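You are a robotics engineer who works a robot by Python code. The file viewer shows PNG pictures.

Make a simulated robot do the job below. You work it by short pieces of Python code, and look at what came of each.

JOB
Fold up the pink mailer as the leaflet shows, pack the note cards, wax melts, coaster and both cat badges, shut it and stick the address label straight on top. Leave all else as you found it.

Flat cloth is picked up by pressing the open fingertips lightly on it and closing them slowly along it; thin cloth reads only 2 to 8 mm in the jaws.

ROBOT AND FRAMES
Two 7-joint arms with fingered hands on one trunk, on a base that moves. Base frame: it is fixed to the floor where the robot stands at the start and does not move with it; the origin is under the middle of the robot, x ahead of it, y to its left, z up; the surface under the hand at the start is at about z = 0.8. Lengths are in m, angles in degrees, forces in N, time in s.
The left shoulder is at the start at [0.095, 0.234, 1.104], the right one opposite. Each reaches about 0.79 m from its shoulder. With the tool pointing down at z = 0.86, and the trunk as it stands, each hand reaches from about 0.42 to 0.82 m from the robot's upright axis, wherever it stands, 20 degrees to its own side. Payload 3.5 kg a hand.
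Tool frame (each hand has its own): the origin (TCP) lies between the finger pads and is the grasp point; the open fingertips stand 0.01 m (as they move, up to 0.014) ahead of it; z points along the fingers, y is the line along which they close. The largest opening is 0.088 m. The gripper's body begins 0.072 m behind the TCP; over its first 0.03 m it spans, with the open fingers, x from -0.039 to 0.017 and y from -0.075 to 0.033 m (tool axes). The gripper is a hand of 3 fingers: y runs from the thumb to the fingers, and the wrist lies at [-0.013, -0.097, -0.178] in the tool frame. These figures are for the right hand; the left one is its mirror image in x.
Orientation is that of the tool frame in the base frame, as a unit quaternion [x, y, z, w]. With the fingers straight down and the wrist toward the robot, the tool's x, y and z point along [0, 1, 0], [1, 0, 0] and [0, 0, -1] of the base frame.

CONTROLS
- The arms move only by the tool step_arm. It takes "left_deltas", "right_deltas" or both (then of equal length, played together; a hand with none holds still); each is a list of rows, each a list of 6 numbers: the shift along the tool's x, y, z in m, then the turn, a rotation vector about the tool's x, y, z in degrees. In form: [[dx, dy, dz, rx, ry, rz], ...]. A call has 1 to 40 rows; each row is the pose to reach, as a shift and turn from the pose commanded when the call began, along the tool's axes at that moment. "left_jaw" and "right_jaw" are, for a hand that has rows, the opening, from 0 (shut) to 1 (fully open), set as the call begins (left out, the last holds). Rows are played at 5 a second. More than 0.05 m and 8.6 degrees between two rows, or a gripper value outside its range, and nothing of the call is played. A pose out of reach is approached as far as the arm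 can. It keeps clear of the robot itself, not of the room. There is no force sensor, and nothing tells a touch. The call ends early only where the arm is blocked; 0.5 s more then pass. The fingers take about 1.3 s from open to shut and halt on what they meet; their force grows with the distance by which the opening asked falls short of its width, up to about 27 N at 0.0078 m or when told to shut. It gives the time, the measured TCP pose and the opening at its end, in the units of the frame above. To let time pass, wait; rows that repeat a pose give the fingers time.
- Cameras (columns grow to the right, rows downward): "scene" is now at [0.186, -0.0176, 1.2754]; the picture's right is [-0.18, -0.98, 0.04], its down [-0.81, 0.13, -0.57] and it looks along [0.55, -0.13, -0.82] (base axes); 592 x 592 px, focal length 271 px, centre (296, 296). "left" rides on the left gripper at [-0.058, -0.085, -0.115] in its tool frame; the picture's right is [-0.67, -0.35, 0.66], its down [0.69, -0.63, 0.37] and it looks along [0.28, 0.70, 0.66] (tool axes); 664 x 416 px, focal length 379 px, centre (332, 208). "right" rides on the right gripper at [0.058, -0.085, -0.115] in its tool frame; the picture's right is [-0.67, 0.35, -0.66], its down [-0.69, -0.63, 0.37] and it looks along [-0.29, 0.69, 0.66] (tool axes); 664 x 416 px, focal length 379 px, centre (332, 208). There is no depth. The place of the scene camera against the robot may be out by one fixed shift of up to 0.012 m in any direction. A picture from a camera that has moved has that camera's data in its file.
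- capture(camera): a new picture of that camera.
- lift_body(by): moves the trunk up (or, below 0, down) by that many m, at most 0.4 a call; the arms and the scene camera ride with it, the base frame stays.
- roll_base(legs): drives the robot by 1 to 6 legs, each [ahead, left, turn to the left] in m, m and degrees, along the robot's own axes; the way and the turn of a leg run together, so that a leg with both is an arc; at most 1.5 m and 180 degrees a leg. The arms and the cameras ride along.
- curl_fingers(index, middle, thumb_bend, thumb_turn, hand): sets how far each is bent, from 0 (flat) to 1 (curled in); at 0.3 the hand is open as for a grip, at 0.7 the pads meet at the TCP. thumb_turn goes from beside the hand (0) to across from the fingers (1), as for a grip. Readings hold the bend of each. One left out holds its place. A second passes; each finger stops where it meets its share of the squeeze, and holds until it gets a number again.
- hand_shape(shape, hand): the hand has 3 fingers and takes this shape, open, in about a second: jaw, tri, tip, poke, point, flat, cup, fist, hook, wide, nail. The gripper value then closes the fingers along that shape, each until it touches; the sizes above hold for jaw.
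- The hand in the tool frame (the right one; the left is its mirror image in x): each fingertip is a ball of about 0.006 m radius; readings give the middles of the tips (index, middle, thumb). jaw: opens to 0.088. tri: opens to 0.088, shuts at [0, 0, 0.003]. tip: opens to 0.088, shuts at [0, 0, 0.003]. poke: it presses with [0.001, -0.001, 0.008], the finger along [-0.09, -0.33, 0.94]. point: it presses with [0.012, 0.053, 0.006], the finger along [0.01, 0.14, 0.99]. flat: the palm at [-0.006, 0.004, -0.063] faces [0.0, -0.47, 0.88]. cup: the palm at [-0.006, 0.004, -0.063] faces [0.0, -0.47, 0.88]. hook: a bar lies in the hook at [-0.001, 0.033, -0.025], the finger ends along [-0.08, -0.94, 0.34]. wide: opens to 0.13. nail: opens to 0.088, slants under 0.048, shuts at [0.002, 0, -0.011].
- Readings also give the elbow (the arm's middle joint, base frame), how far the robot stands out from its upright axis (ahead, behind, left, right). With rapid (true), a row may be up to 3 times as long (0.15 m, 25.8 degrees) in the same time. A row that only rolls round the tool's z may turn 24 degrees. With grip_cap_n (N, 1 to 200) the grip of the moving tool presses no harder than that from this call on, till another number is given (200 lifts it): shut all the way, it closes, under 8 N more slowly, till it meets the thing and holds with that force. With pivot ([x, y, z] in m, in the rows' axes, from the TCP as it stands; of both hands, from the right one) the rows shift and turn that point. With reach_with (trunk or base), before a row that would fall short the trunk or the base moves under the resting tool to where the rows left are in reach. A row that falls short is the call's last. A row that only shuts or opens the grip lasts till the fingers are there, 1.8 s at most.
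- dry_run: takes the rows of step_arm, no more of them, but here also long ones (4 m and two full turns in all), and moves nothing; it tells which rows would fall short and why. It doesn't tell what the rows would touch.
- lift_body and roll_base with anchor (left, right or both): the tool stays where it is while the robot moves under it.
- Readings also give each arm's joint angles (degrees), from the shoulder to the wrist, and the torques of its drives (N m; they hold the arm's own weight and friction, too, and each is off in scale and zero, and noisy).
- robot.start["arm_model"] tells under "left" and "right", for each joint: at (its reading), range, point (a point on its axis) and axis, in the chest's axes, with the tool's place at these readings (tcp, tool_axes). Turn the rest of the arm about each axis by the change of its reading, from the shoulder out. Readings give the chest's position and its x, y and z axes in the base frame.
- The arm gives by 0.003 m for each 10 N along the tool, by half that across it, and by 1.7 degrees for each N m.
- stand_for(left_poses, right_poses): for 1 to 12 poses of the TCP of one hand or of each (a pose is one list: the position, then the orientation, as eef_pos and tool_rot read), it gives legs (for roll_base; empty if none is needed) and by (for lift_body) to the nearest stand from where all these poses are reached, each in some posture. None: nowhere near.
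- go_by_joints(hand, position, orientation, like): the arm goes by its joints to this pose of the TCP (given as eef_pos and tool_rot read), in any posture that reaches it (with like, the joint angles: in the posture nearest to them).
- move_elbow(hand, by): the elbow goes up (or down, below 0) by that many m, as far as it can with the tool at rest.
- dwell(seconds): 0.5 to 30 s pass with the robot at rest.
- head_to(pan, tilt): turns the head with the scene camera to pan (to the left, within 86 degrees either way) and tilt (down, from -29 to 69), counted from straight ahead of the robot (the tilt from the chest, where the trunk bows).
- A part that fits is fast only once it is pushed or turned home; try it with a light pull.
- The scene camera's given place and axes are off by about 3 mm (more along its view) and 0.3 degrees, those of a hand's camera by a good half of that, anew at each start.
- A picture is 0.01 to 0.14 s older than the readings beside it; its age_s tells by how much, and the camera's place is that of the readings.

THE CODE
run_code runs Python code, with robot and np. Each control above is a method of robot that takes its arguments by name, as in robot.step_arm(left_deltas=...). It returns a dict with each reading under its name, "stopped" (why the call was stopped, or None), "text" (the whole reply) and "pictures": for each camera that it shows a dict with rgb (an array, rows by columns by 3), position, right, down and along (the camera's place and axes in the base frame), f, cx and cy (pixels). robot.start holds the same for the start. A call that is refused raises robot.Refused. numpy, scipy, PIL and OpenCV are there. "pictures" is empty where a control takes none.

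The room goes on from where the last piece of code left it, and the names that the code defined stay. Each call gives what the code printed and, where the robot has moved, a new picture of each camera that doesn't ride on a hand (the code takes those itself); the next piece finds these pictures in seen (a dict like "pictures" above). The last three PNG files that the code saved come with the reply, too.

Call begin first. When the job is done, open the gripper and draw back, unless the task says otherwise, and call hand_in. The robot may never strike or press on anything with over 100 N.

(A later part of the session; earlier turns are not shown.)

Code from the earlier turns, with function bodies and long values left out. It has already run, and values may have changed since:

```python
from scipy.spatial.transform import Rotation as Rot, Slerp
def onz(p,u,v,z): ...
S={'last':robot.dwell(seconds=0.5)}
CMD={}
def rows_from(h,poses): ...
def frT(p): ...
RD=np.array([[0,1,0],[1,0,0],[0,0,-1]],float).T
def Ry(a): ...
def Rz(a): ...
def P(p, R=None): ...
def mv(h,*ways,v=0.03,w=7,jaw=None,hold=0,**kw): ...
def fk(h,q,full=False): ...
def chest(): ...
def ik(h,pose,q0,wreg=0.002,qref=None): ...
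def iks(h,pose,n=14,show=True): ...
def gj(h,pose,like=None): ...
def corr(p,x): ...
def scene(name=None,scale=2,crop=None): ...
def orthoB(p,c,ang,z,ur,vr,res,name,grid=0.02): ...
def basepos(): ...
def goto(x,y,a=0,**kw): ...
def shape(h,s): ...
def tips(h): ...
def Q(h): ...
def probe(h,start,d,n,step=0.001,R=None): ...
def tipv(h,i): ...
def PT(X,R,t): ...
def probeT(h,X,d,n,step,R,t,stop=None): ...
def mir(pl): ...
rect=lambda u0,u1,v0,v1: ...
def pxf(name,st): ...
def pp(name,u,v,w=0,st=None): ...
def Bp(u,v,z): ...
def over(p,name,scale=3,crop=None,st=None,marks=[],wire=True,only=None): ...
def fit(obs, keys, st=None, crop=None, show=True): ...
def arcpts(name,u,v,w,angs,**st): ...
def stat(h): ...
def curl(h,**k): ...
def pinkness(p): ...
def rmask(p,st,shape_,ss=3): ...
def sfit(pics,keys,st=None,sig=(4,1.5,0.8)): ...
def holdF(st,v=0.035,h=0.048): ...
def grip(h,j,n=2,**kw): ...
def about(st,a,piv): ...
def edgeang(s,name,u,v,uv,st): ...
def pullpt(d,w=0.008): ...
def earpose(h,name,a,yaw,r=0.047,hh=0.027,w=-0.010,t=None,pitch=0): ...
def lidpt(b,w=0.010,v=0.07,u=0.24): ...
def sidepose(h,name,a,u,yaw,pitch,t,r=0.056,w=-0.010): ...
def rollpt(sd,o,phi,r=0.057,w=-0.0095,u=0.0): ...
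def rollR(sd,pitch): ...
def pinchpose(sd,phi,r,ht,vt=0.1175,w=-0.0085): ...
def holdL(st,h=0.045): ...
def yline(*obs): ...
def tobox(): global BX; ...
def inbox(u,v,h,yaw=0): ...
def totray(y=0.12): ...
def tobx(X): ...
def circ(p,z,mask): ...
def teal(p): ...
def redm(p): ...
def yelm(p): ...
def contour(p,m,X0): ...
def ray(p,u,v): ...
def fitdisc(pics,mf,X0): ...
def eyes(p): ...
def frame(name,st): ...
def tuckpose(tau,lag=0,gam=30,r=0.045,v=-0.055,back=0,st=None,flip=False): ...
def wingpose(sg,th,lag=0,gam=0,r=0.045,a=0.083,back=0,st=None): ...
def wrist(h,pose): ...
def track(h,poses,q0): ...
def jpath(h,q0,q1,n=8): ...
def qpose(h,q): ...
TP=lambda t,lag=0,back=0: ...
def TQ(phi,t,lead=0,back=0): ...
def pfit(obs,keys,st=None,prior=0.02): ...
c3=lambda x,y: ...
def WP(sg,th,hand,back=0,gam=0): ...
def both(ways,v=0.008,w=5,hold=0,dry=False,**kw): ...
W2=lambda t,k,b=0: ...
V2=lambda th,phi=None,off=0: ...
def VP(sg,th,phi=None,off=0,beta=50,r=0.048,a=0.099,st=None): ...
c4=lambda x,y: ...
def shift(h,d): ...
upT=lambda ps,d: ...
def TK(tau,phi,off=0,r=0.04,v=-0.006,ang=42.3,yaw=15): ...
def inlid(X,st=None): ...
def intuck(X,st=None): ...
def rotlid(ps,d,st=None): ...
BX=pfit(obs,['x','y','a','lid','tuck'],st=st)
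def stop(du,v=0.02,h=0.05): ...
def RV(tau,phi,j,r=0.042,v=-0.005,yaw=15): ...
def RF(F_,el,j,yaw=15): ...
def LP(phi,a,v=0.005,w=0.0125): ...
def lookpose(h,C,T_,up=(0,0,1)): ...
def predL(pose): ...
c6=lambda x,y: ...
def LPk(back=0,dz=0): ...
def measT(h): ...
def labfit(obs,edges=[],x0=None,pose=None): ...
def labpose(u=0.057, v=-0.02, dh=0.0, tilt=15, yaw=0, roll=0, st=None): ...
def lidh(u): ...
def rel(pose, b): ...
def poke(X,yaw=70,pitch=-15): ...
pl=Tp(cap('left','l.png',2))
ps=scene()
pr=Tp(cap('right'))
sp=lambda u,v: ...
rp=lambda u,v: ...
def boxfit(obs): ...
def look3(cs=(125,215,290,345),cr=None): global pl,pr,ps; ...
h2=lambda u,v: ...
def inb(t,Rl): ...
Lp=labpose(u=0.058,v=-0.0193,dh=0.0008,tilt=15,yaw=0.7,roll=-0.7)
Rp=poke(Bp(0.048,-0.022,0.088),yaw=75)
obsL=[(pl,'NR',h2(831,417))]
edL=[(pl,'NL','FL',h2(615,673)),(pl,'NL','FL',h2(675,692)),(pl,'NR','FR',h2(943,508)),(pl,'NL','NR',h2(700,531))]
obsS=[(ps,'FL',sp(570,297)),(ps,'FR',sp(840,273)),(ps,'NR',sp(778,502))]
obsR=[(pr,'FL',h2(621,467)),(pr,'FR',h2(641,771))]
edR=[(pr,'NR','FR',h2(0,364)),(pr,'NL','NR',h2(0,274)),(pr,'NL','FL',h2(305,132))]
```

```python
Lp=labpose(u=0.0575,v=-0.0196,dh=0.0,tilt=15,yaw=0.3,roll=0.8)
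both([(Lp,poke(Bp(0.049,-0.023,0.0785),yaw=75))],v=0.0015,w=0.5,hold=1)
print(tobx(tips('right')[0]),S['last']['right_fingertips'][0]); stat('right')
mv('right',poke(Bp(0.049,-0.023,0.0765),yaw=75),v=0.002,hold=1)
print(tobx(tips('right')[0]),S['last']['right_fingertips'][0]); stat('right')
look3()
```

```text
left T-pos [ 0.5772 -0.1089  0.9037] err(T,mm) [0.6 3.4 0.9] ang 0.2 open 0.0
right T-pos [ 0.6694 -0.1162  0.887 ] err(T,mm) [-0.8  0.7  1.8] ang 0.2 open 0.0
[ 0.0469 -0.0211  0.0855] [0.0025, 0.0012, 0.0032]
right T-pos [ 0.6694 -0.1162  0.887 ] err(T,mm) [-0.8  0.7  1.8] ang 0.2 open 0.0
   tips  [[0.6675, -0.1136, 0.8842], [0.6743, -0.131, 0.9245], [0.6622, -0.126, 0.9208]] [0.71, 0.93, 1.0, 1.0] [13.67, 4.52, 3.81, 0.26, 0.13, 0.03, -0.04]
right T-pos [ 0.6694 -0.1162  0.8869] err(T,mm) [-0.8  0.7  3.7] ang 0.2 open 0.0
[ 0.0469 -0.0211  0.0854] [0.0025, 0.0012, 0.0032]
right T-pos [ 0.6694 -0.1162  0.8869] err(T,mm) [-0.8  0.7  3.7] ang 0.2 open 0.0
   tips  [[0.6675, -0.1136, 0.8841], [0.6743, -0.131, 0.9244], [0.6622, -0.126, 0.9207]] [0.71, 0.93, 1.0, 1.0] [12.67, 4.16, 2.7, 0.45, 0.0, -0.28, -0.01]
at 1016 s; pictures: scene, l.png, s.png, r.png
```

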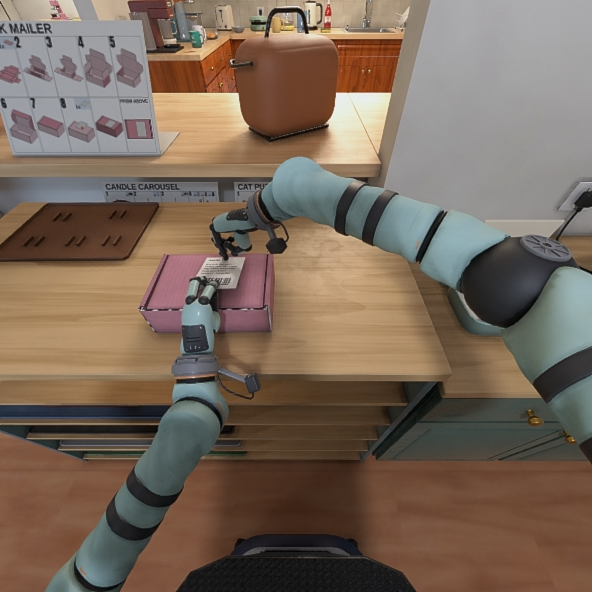

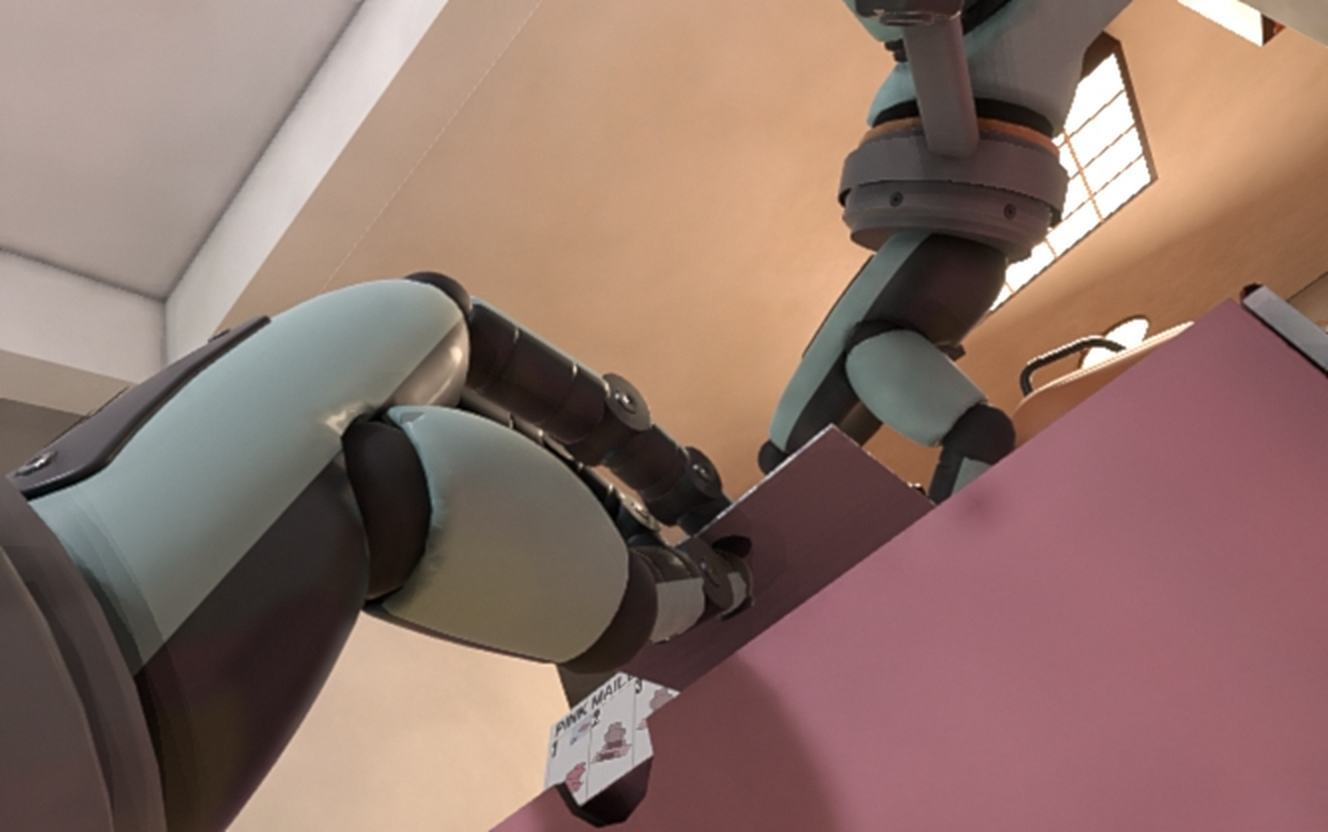

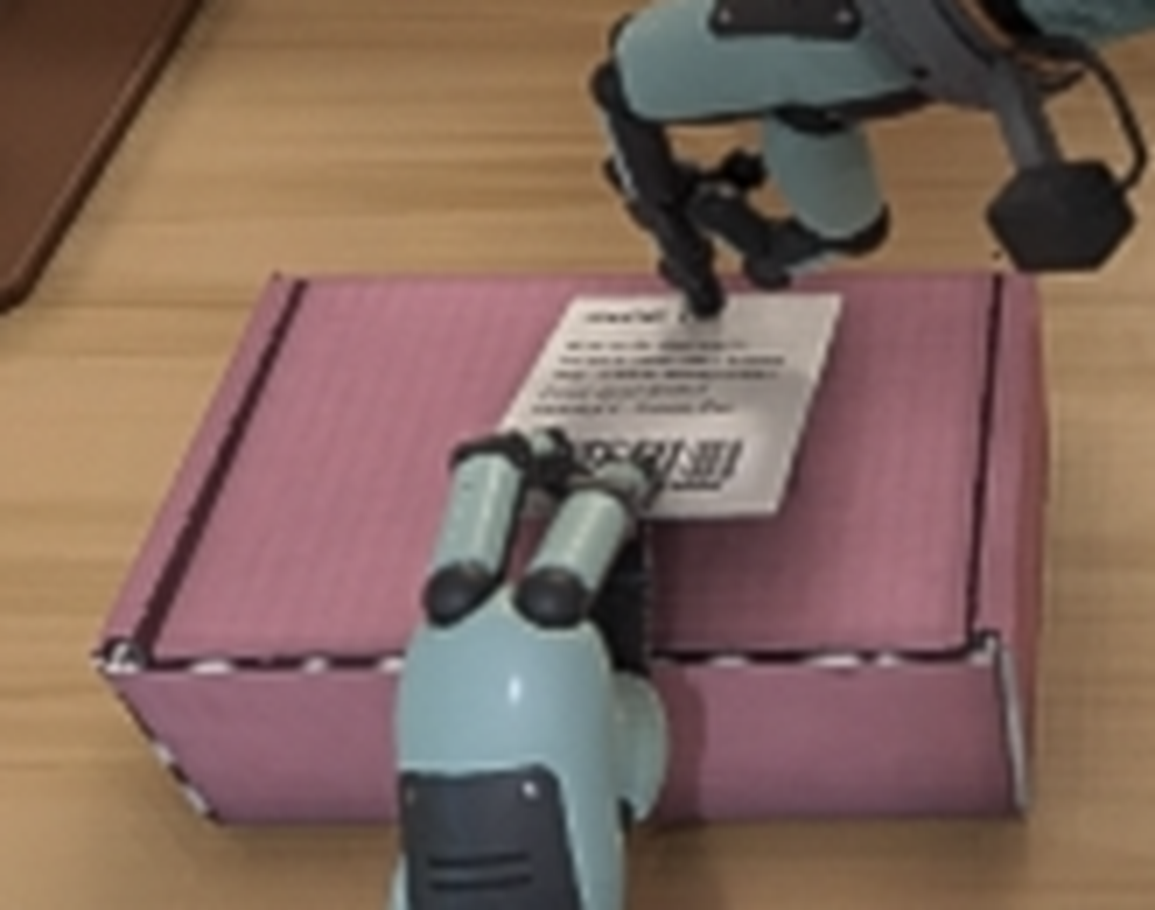

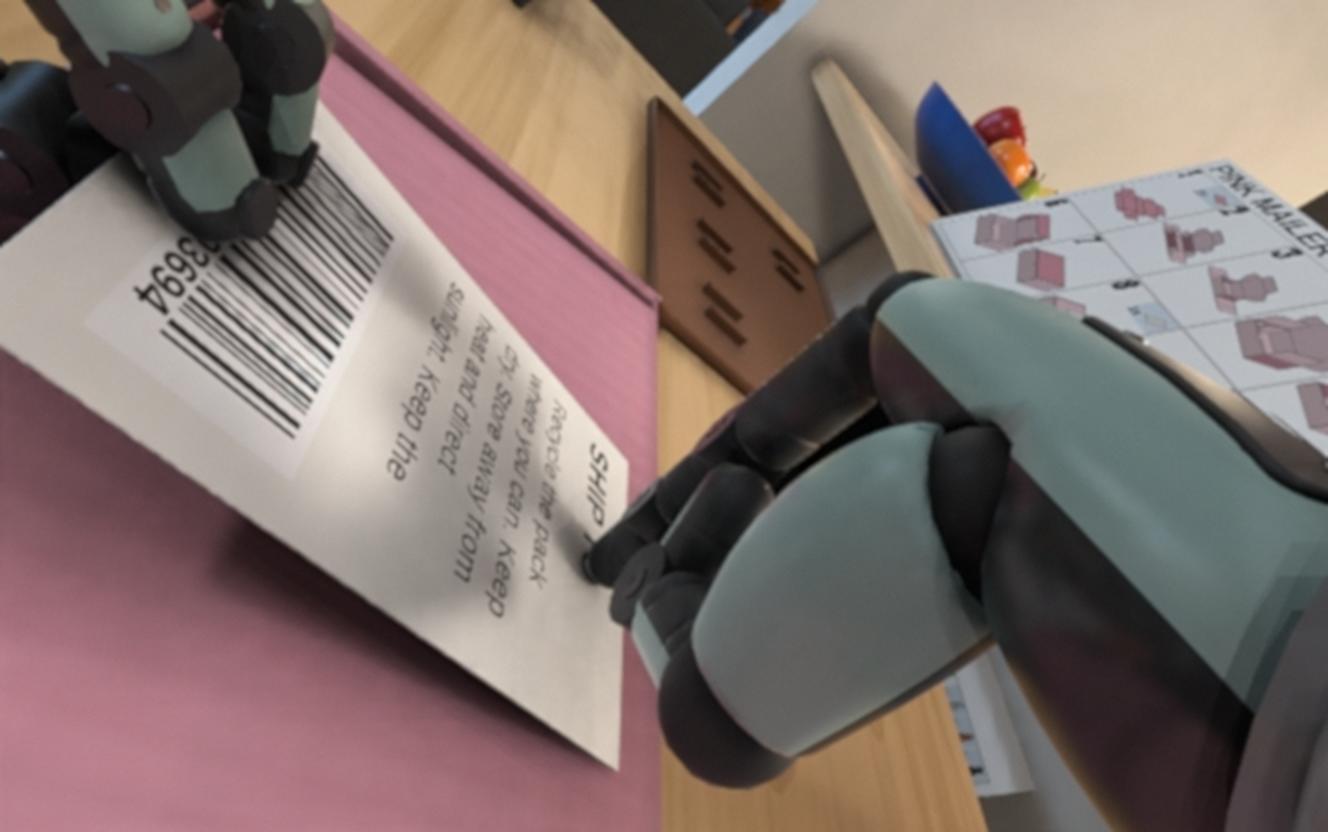

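```python
obsL=[(pl,'NR',h2(833,423))]
edL=[(pl,'NL','FL',h2(622,671)),(pl,'NL','FL',h2(679,692)),(pl,'NR','FR',h2(937,506)),(pl,'NL','NR',h2(700,531))]
obsS=[(ps,'FL',sp(576,297)),(ps,'FR',sp(843,293)),(ps,'NR',sp(777,513))]
obsR=[(pr,'FL',h2(629,460)),(pr,'FR',h2(618,773))]
edR=[(pr,'NR','FR',h2(0,347)),(pr,'NL','NR',h2(0,248)),(pr,'NL','FL',h2(322,103))]
for o,e in ((obsL+obsS,edL),(obsL+obsS+obsR,edL+edR)):
    t_,R_=labfit(o,e); inb(t_,R_)
yaw_=Rot.from_matrix(Rz(BX['a']).T@measT('left')[1]@R_).as_euler('ZYX',degrees=True)[0]
if abs(yaw_)<1.5:
    grip('left',0.13,4)
    print(tobx(tips('left')[2]))
    look3()
```

```text
x [-3.  -1.5 -2.6 -0.2  6.6  5.8] res [ 0.1  0.4 -0.5 -0.1 -0.1  0.5 -0.5 -0.5 -0.5  0.3  0.6  0.3]
corners T {'NL': array([ 0.5671, -0.0743,  0.9044]), 'NR': array([ 0.5678, -0.1503,  0.9032]), 'FR': array([ 0.6779, -0.1488,  0.8736]), 'FL': array([ 0.6772, -0.0728,  0.8748])}
  box {'NL': array([-0.053 ,  0.0193,  0.1057]), 'NR': array([-0.0531, -0.0567,  0.1045]), 'FR': array([ 0.057 , -0.0564,  0.0749]), 'FL': array([0.0571, 0.0196, 0.0761])}
  yaw,tilt,roll [ 0.2 15.   0.9]
x [-3.8 -3.3 -3.5 -1.1  5.3  5.8] res [ 2.2  0.5  0.8 -0.5  1.1  0.4  0.1  0.9  1.1  0.6 -1.8 -2.4 -0.8  1.1  3.6 -1.7  1.8 -0.6 -0.2]
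corners T {'NL': array([ 0.5665, -0.0753,  0.9027]), 'NR': array([ 0.5661, -0.1513,  0.9018]), 'FR': array([ 0.6768, -0.1515,  0.8748]), 'FL': array([ 0.6773, -0.0755,  0.8758])}
  box {'NL': array([-0.0536,  0.0183,  0.104 ]), 'NR': array([-0.0548, -0.0577,  0.1031]), 'FR': array([ 0.0559, -0.0591,  0.0761]), 'FL': array([0.0571, 0.0169, 0.0771])}
  yaw,tilt,roll [-0.7 13.7  0.7]
left opening 0.0128 [[-0.0051, 0.0122, 0.0024], [0.0103, 0.0109, 0.0031], [-0.0003, -0.0141, 0.0035]]
[-0.0438 -0.0204  0.0894]
at 1018 s; pictures: scene, l.png, s.png, r.png
```

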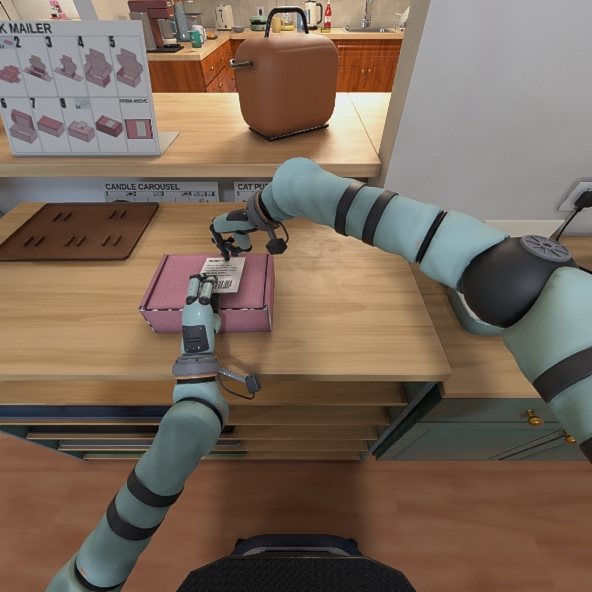

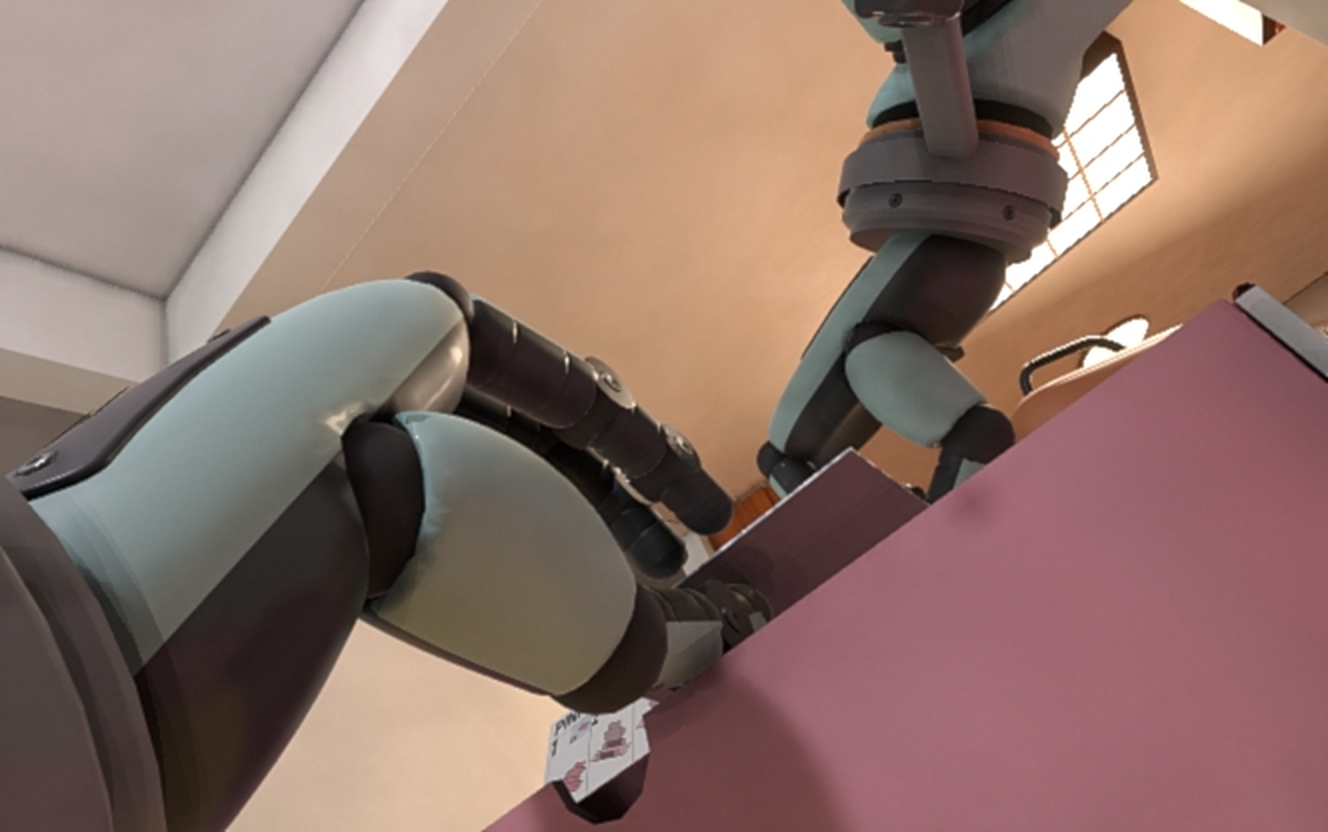

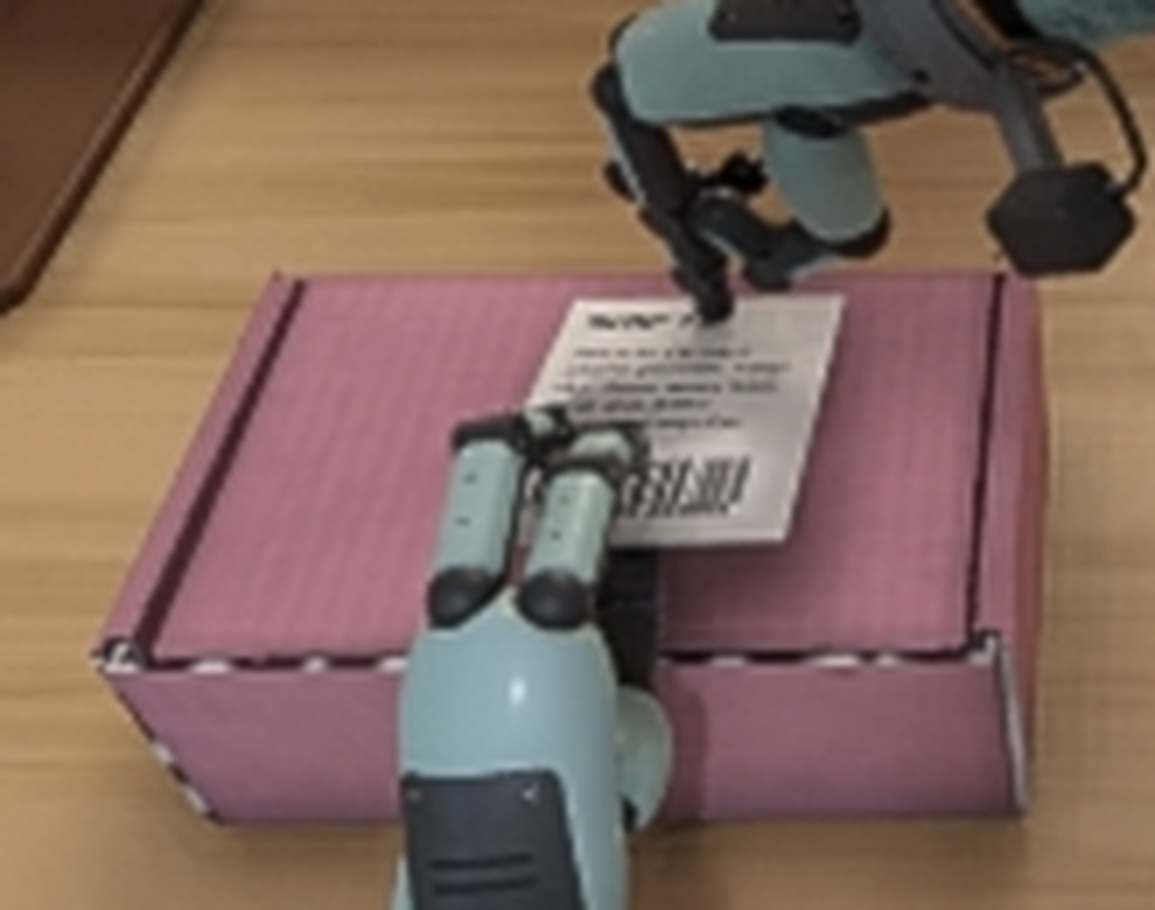

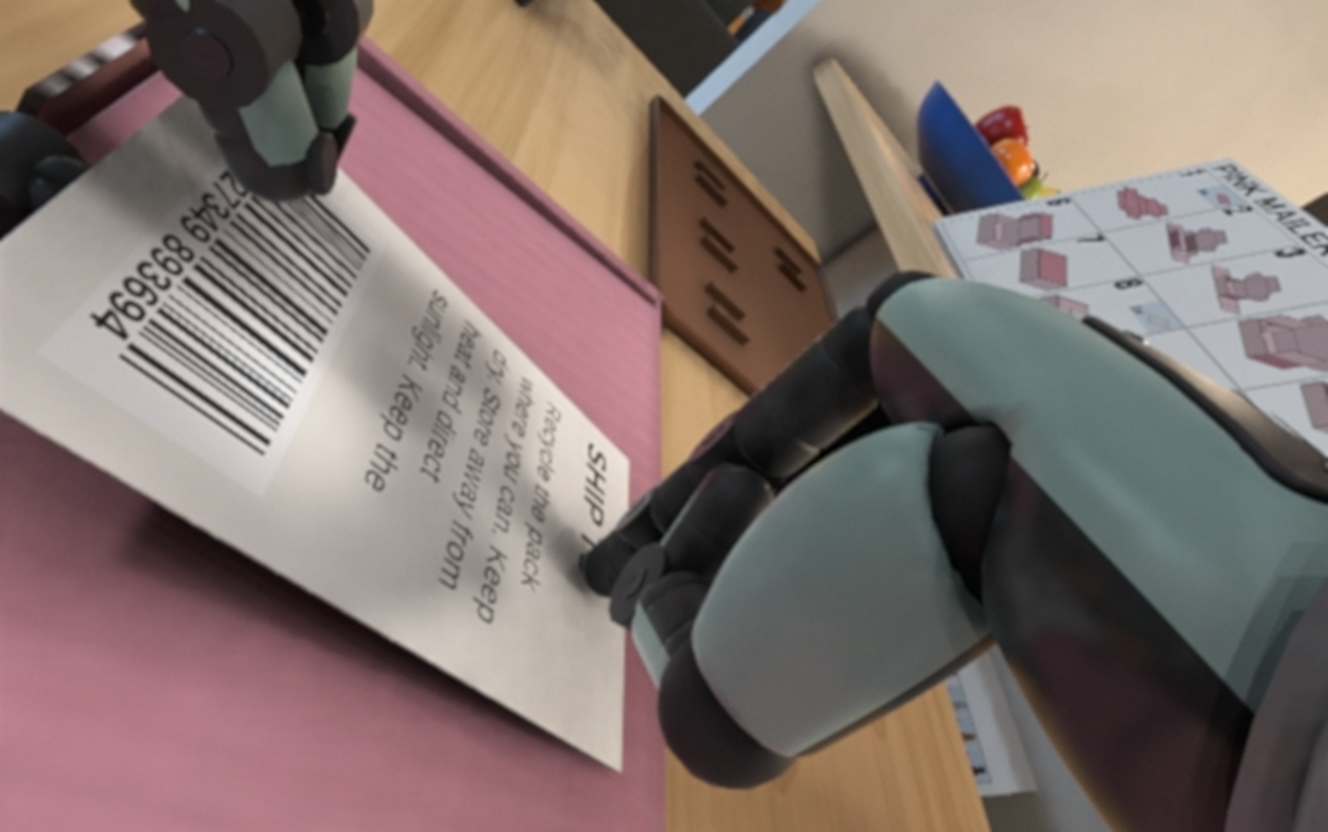

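```python
def shiftpose(h,d):
    p,R=CMD[h]; return (p+frT(Rz(BX['a'])@np.array(d)),R)
print(np.round(frT(np.array([1.,0,0])),3))
mv('right',poke(Bp(0.049,-0.023,0.0755),yaw=75),v=0.002)
mv('left',shiftpose('left',[-0.008,0,0.002]),v=0.002)
mv('left',shiftpose('left',[-0.022,0,0.002]),v=0.002,hold=2)
print(tobx(tips('left')[2]),tobx(tips('right')[0])); stat('right')
look3()
```

```text
[ 0.955 -0.296  0.   ]
right T-pos [ 0.6706 -0.1142  0.8862] err(T,mm) [0.3 2.6 4. ] ang 0.2 open 0.0
left T-pos [ 0.5675 -0.1119  0.9041] err(T,mm) [-1.2  0.5 -0.7] ang 0.2 open 0.0131
left T-pos [ 0.5451 -0.1117  0.9065] err(T,mm) [-1.5  0.9 -0.3] ang 0.3 open 0.0126
[-0.0765 -0.019   0.0944] [ 0.0468 -0.0228  0.0824]
right T-pos [ 0.6694 -0.1155  0.8835] err(T,mm) [-0.8  1.3  1.3] ang 0.3 open 0.0
   tips  [[0.6674, -0.1153, 0.8811], [0.6743, -0.1303, 0.921], [0.6622, -0.1253, 0.9173]] [0.71, 0.93, 1.0, 1.0] [14.98, 4.62, 4.6, 0.26, 0.18, 0.43, 0.01]
at 1023 s; pictures: scene, l.png, s.png, r.png
```

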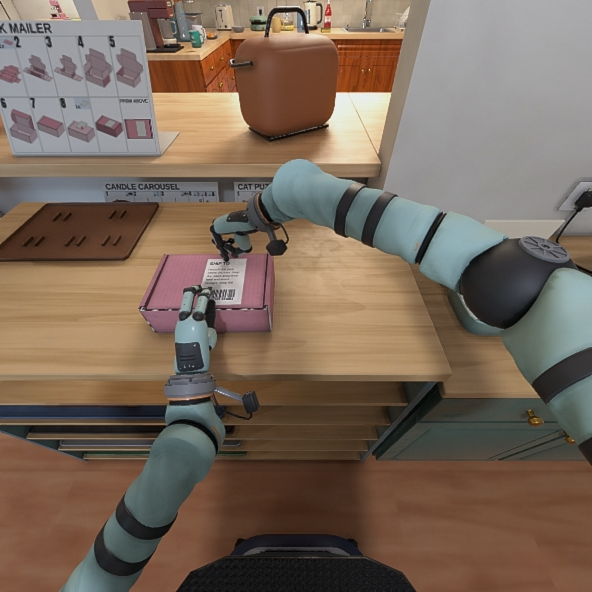

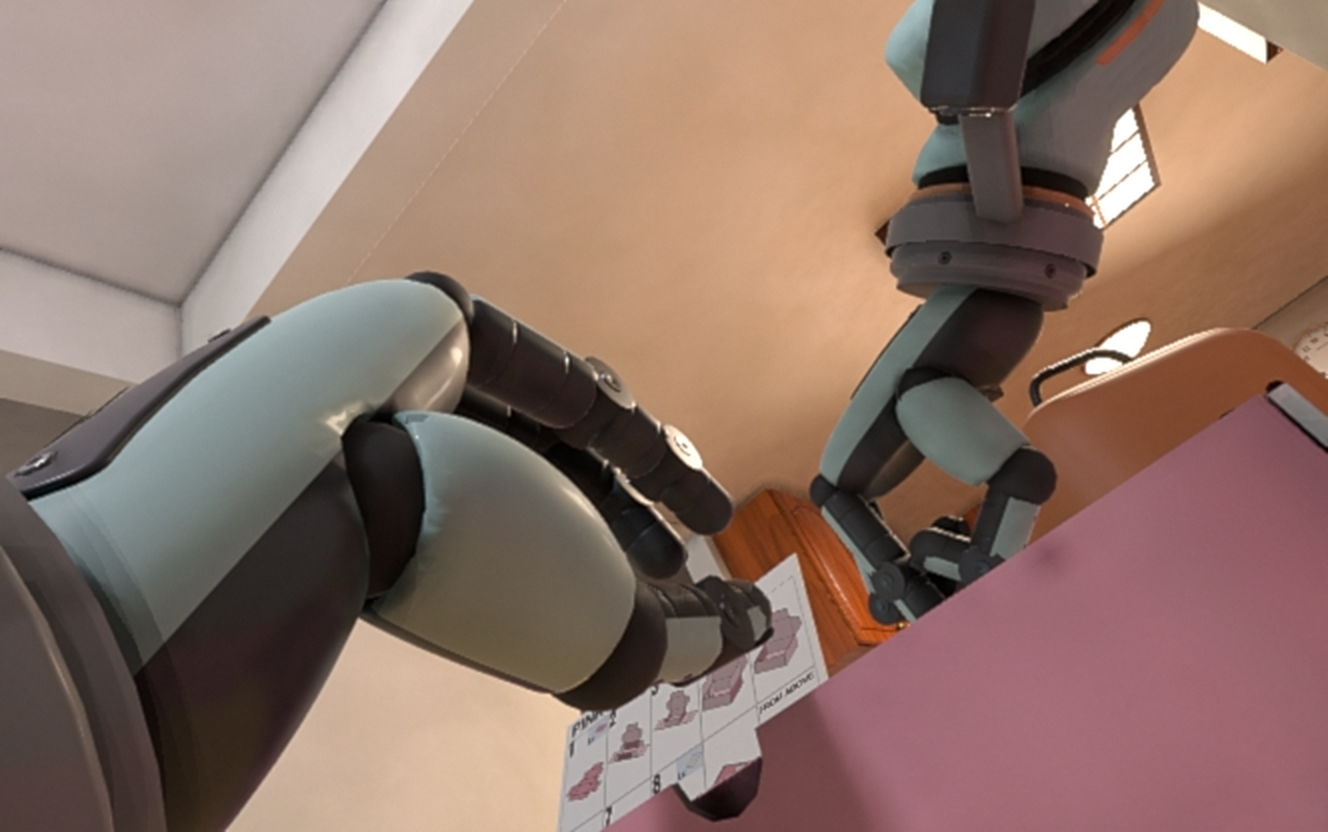

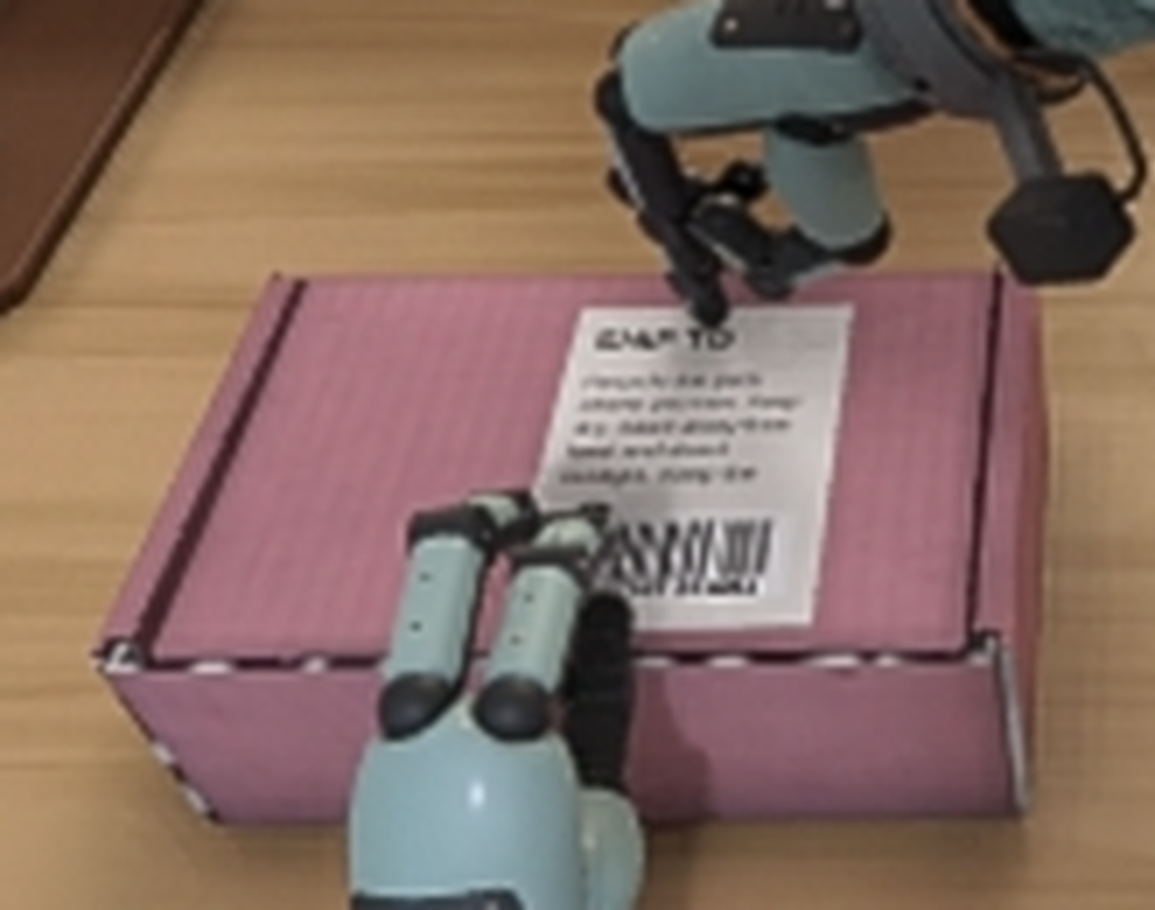

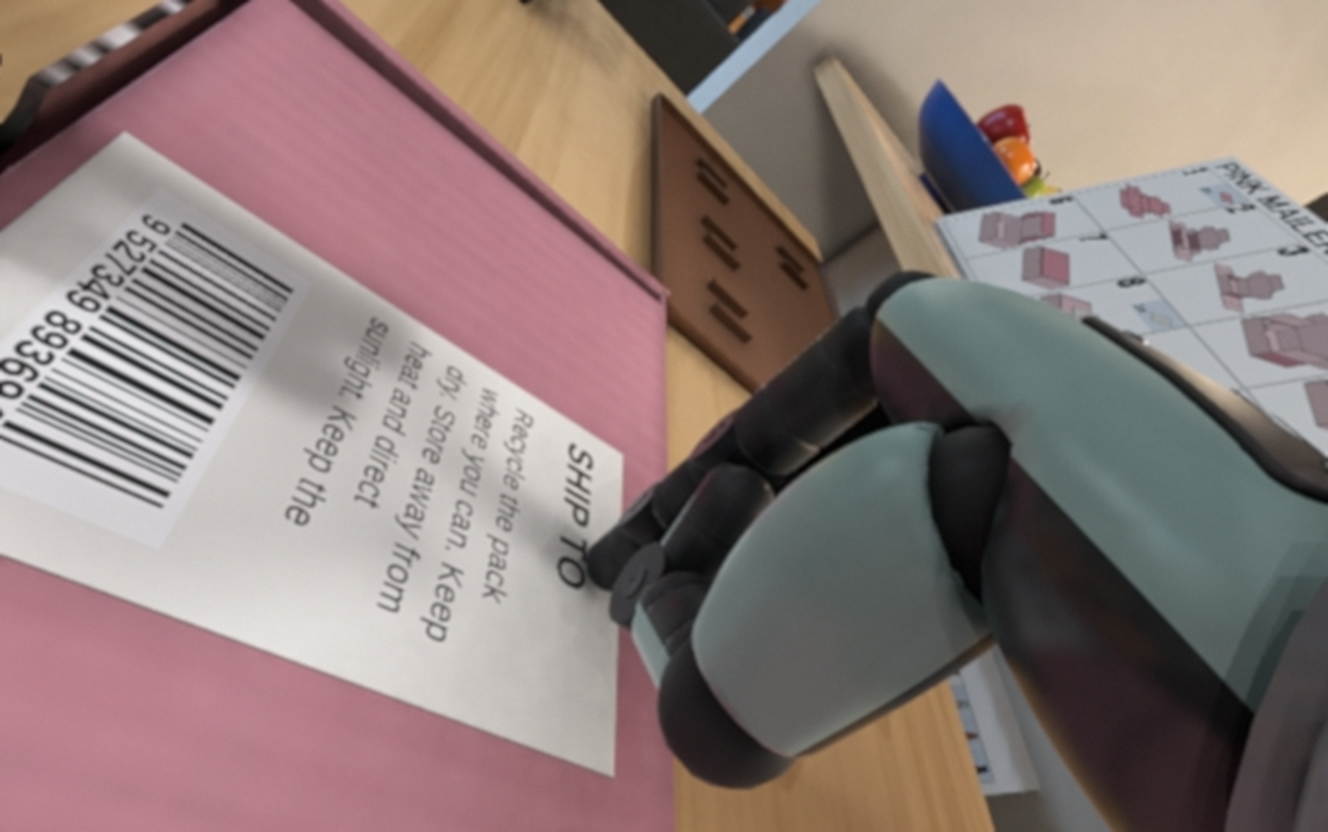

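```python
def onlid(p,u,v):
    X=tobx(onz(p,u,v,0.7987+0.073))
    return tobx(onz(p,u,v,0.7987+lidh(X[0])))
def ang(a,b): return round(float(np.degrees(np.arctan2(b[1]-a[1],b[0]-a[0]))),1)
A={k:onlid(ps,*sp(*px)) for k,px in dict(FL=(583,307),FR=(853,303),NR=(811,623),lidBL=(307,280),lidBR=(992,274),lidFR=(965,648),lidFL=(153,654)).items()}
print(A); print('far edge',ang(A['FR'],A['FL'])-90,'right edge',ang(A['NR'],A['FR']),'lid back',ang(A['lidBR'],A['lidBL'])-90,'lid right',ang(A['lidFR'],A['lidBR']),'lid left',ang(A['lidFL'],A['lidBL']))
A={k:onlid(pr,*h2(*px)) for k,px in dict(FL=(623,455),FR=(613,776),NL=(126,131),R0=(0,555),N0=(0,233),B0=(667,300),B1=(677,830),F0=(255,0),F1=(0,175),L0=(295,0),L1=(660,298)).items()}
print(A); print('far edge',ang(A['FR'],A['FL'])-90,'left edge',ang(A['NL'],A['FL']),'right',ang(A['R0'],A['FR']),'near',ang(A['N0'],A['NL'])-90,'lid back',ang(A['B1'],A['B0'])-90,'lid front',ang(A['F1'],A['F0'])-90,'lid left',ang(A['L0'],A['L1']))
```

```text
{'FL': array([0.0532, 0.0159, 0.0755]), 'FR': array([ 0.0535, -0.06  ,  0.0755]), 'NR': array([-0.06  , -0.0612,  0.0713]), 'lidBL': array([0.0657, 0.0969, 0.076 ]), 'lidBR': array([ 0.0649, -0.0986,  0.0759]), 'lidFR': array([-0.0682, -0.0993,  0.071 ]), 'lidFL': array([-0.067 ,  0.0966,  0.0711])}
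far edge 0.20000000000000284 right edge 0.6 lid back -0.20000000000000284 lid right 0.3 lid left 0.1
{'FL': array([0.0514, 0.0138, 0.0754]), 'FR': array([ 0.0522, -0.0626,  0.0754]), 'NL': array([-0.0638,  0.0139,  0.0712]), 'R0': array([-0.0396, -0.0636,  0.0721]), 'N0': array([-0.0634, -0.0209,  0.0713]), 'B0': array([0.068 , 0.0981, 0.076 ]), 'B1': array([ 0.0674, -0.0677,  0.076 ]), 'F0': array([-0.0686,  0.0834,  0.0711]), 'F1': array([-0.069 , -0.011 ,  0.0711]), 'L0': array([-0.0637,  0.0973,  0.0712]), 'L1': array([0.0647, 0.0959, 0.0759])}
far edge 0.5999999999999943 left edge -0.0 right 0.6 near 0.7000000000000028 lid back -0.20000000000000284 lid front -0.20000000000000284 lid left -0.6
at 1023 s; pictures: none, as the robot has not moved
```

```python
def tq(): return np.array(S['last']['right_torques']) if 'right_torques' in S['last'] else None
print([k for k in S['last'] if 'torq' in k])
def press(u,v,deep=0.0045,hold=5,yaw=75,first=False):
    s=lidh(u)
    if not first:
        mv('right',poke(Bp(u,v,s+0.008),yaw=yaw),v=0.012,hold=1)
    mv('right',poke(Bp(u,v,s+0.0005),yaw=yaw),v=0.004,hold=1)
    mv('right',poke(Bp(u,v,s-deep),yaw=yaw),v=0.0015,hold=hold)
    print('   pressed',u,v,'tip',tobx(tips('right')[0]),'surface',round(s,4)); stat('right')
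    mv('right',poke(Bp(u,v,s+0.008),yaw=yaw),v=0.005)
mv('left',shiftpose('left',[-0.03,0.0,0.02]),v=0.01)
Lq=P([0.50,0.08,0.96],Rz(0)@Ry(-80)@RD)
print(robot.dry_run(left_deltas=rows_from('left',[Lq]))['text'][:200])
mv('left',Lq,v=0.025)
press(0.047,-0.023,first=True)
press(-0.003,-0.022)
look3()
```

```text
['left_joint torques', 'right_joint torques']
left T-pos [ 0.5172 -0.1126  0.9267] err(T,mm) [ 0.6  0.3 -0.1] ang 0.3 open 0.0126
every row is in reach
left fingertips at the last pose, as now bent (base frame): [[0.504, -0.077, 0.971], [0.508, -0.062, 0.97], [0.501, -0.071, 0.946]]
left T-pos [0.4986 0.0809 0.9587] err(T,mm) [-1.4  0.9 -1.3] ang 0.1 open 0.0126
right T-pos [ 0.6682 -0.1159  0.883 ] err(T,mm) [-0.1  0.9  0.6] ang 0.2 open 0.0
right T-pos [ 0.6672 -0.1156  0.8831] err(T,mm) [-1.   1.3  5.7] ang 0.2 open 0.0
   pressed 0.047 -0.023 tip [ 0.0453 -0.0217  0.0815] surface 0.0752
right T-pos [ 0.6672 -0.1156  0.8831] err(T,mm) [-1.   1.3  5.7] ang 0.2 open 0.0
   tips  [[0.6658, -0.1142, 0.8802], [0.6721, -0.1305, 0.9205], [0.6599, -0.1255, 0.9169]] [0.71, 0.93, 1.0, 1.0] [10.36, 3.73, 0.93, 0.53, -0.32, -0.81, -0.07]
right T-pos [ 0.6674 -0.1156  0.8899] err(T,mm) [-0.8  1.2  0. ] ang 0.2 open 0.0
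right T-pos [ 0.6168 -0.1148  0.8895] err(T,mm) [-1.4  1.5  1.4] ang 0.1 open 0.0
right T-pos [ 0.6185 -0.1142  0.8818] err(T,mm) [0.3 2.1 1.2] ang 0.2 open 0.0
right T-pos [ 0.617  -0.1161  0.8821] err(T,mm) [-1.2  0.2  6.5] ang 0.3 open 0.0
   pressed -0.003 -0.022 tip [-0.0057 -0.021   0.0812] surface 0.0734
right T-pos [ 0.617  -0.1161  0.8821] err(T,mm) [-1.2  0.2  6.5] ang 0.3 open 0.0
   tips  [[0.6148, -0.1141, 0.8799], [0.6219, -0.1312, 0.9195], [0.6098, -0.1261, 0.9159]] [0.71, 0.93, 1.0, 1.0] [9.87, 3.32, 1.26, -0.05, -0.19, -0.82, -0.09]
right T-pos [ 0.6176 -0.1157  0.8898] err(T,mm) [-0.6  0.6  1.7] ang 0.1 open 0.0
at 1035 s; pictures: scene, l.png, s.png, r.png
```

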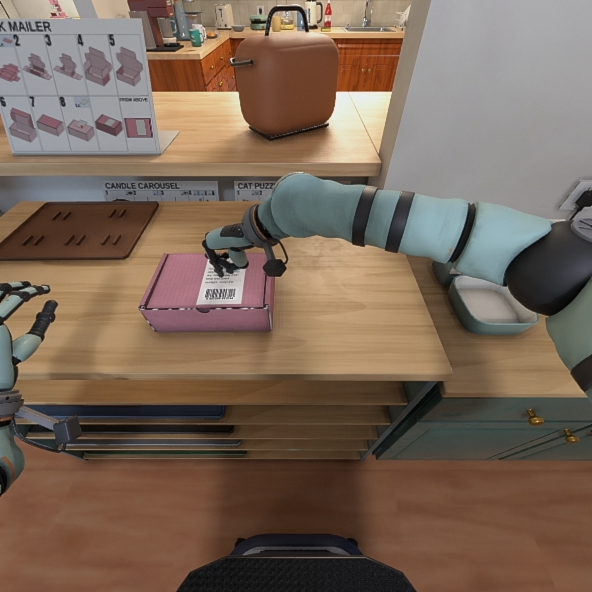

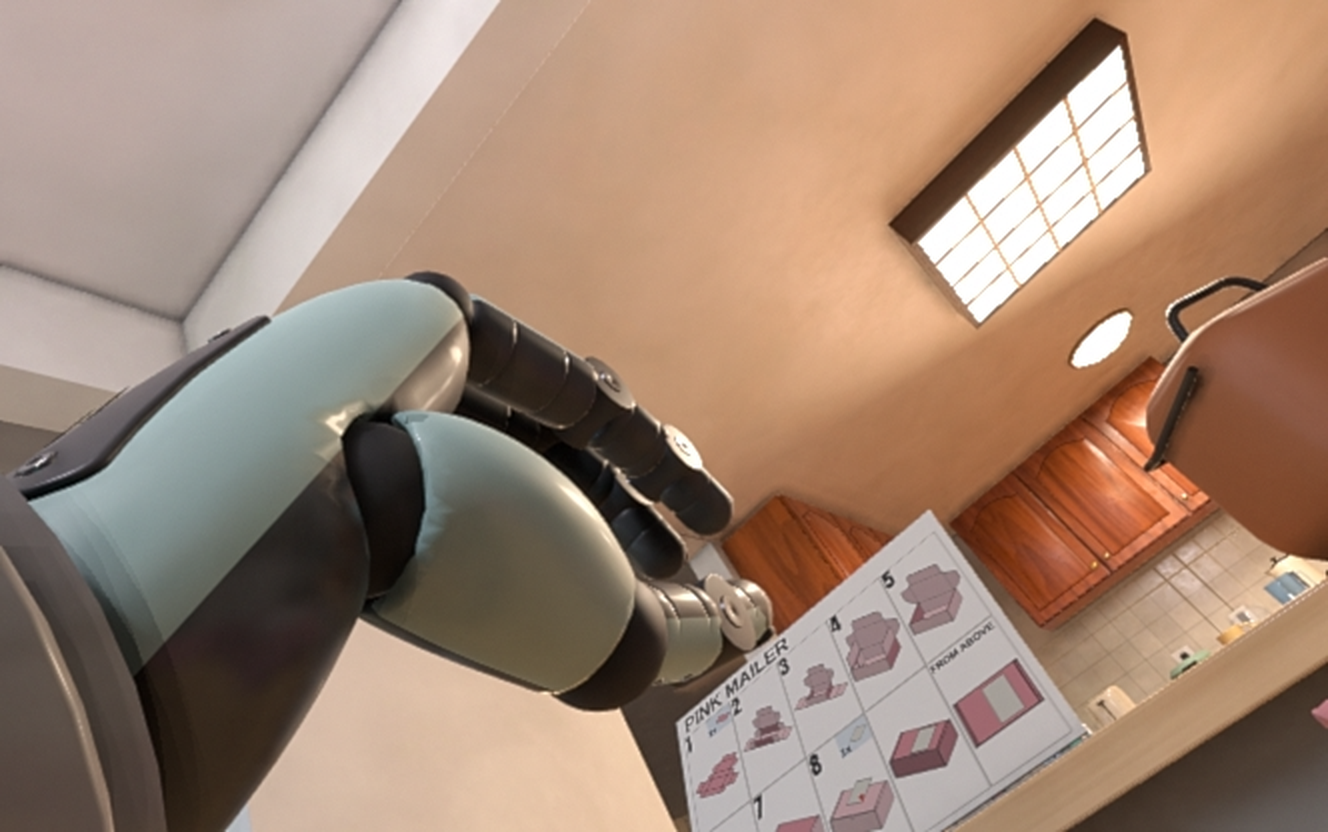

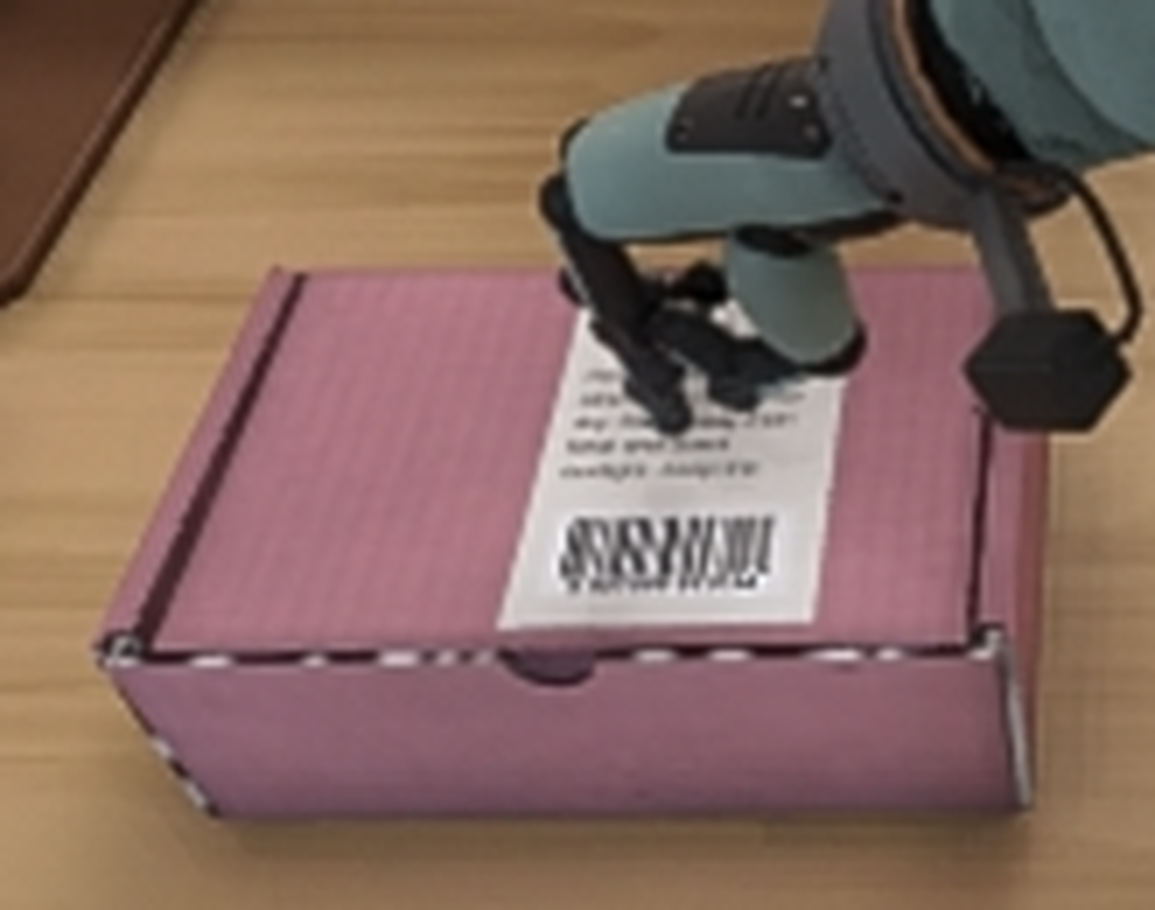

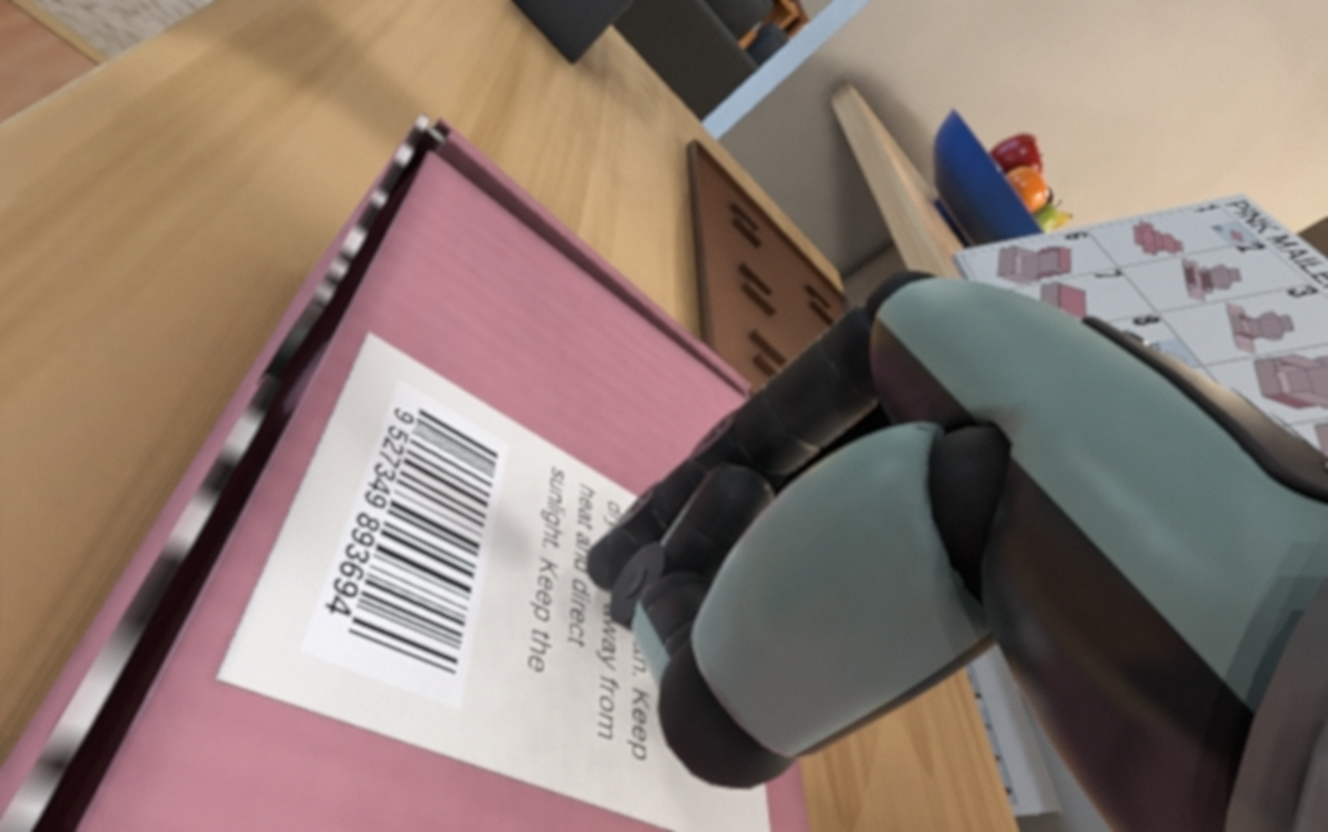

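```python
import io,contextlib
def qpress(u,v,deep=0.0035):
    buf=io.StringIO()
    with contextlib.redirect_stdout(buf): press(u,v,deep=deep,hold=4)
    print([l for l in buf.getvalue().split('\n') if 'pressed' in l][0],[l for l in buf.getvalue().split('\n') if 'tips' in l][0].split(']')[-2])
pts=[(-0.045,-0.022),(-0.047,0.003),(-0.047,-0.048),(-0.003,-0.048),(0.044,-0.048),(0.044,0.003),(-0.003,0.003)]
print(robot.dry_run(right_deltas=rows_from('right',[poke(Bp(u,v,0.07),yaw=75) for u,v in pts]))['text'][:100])
for u,v in pts: qpress(u,v)
mv('right',poke(Bp(0.02,-0.05,0.13),yaw=75),v=0.01,hold=1)
look3()
```

```text
every row is in reach
right fingertips at the last pose, as now bent (base frame): [[0.562, -0.267, 
   pressed -0.045 -0.022 tip [-0.0482 -0.0209  0.0771] surface 0.0719  [10.31, 3.75, 2.16, -0.31, -0.07, -0.6, -0.07
   pressed -0.047 0.003 tip [-0.048   0.005   0.0786] surface 0.0718  [10.44, 3.43, 2.42, -0.14, -0.01, -0.5, -0.07
   pressed -0.047 -0.048 tip [-0.0503 -0.0463  0.0799] surface 0.0718  [10.18, 3.9, 2.18, -0.19, -0.06, -0.58, -0.08
   pressed -0.003 -0.048 tip [-0.005  -0.0458  0.0812] surface 0.0734  [10.81, 3.06, 2.38, 0.64, 0.03, -0.46, -0.02
   pressed 0.044 -0.048 tip [ 0.0425 -0.0444  0.0806] surface 0.0751  [11.57, 4.33, 2.2, -0.25, -0.37, -0.35, -0.11
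   pressed 0.044 0.003 tip [0.0426 0.0061 0.0806] surface 0.0751  [10.87, 3.38, 1.19, 0.24, -0.29, -0.58, -0.07
   pressed -0.003 0.003 tip [-0.006   0.0057  0.0801] surface 0.0734  [11.82, 5.28, 2.51, -0.63, -0.41, -0.36, -0.11
right T-pos [ 0.6404 -0.1416  0.9369] err(T,mm) [-1.1  2.5  0.2] ang 0.3 open 0.0
at 1069 s; pictures: scene, l.png, s.png, r.png
```

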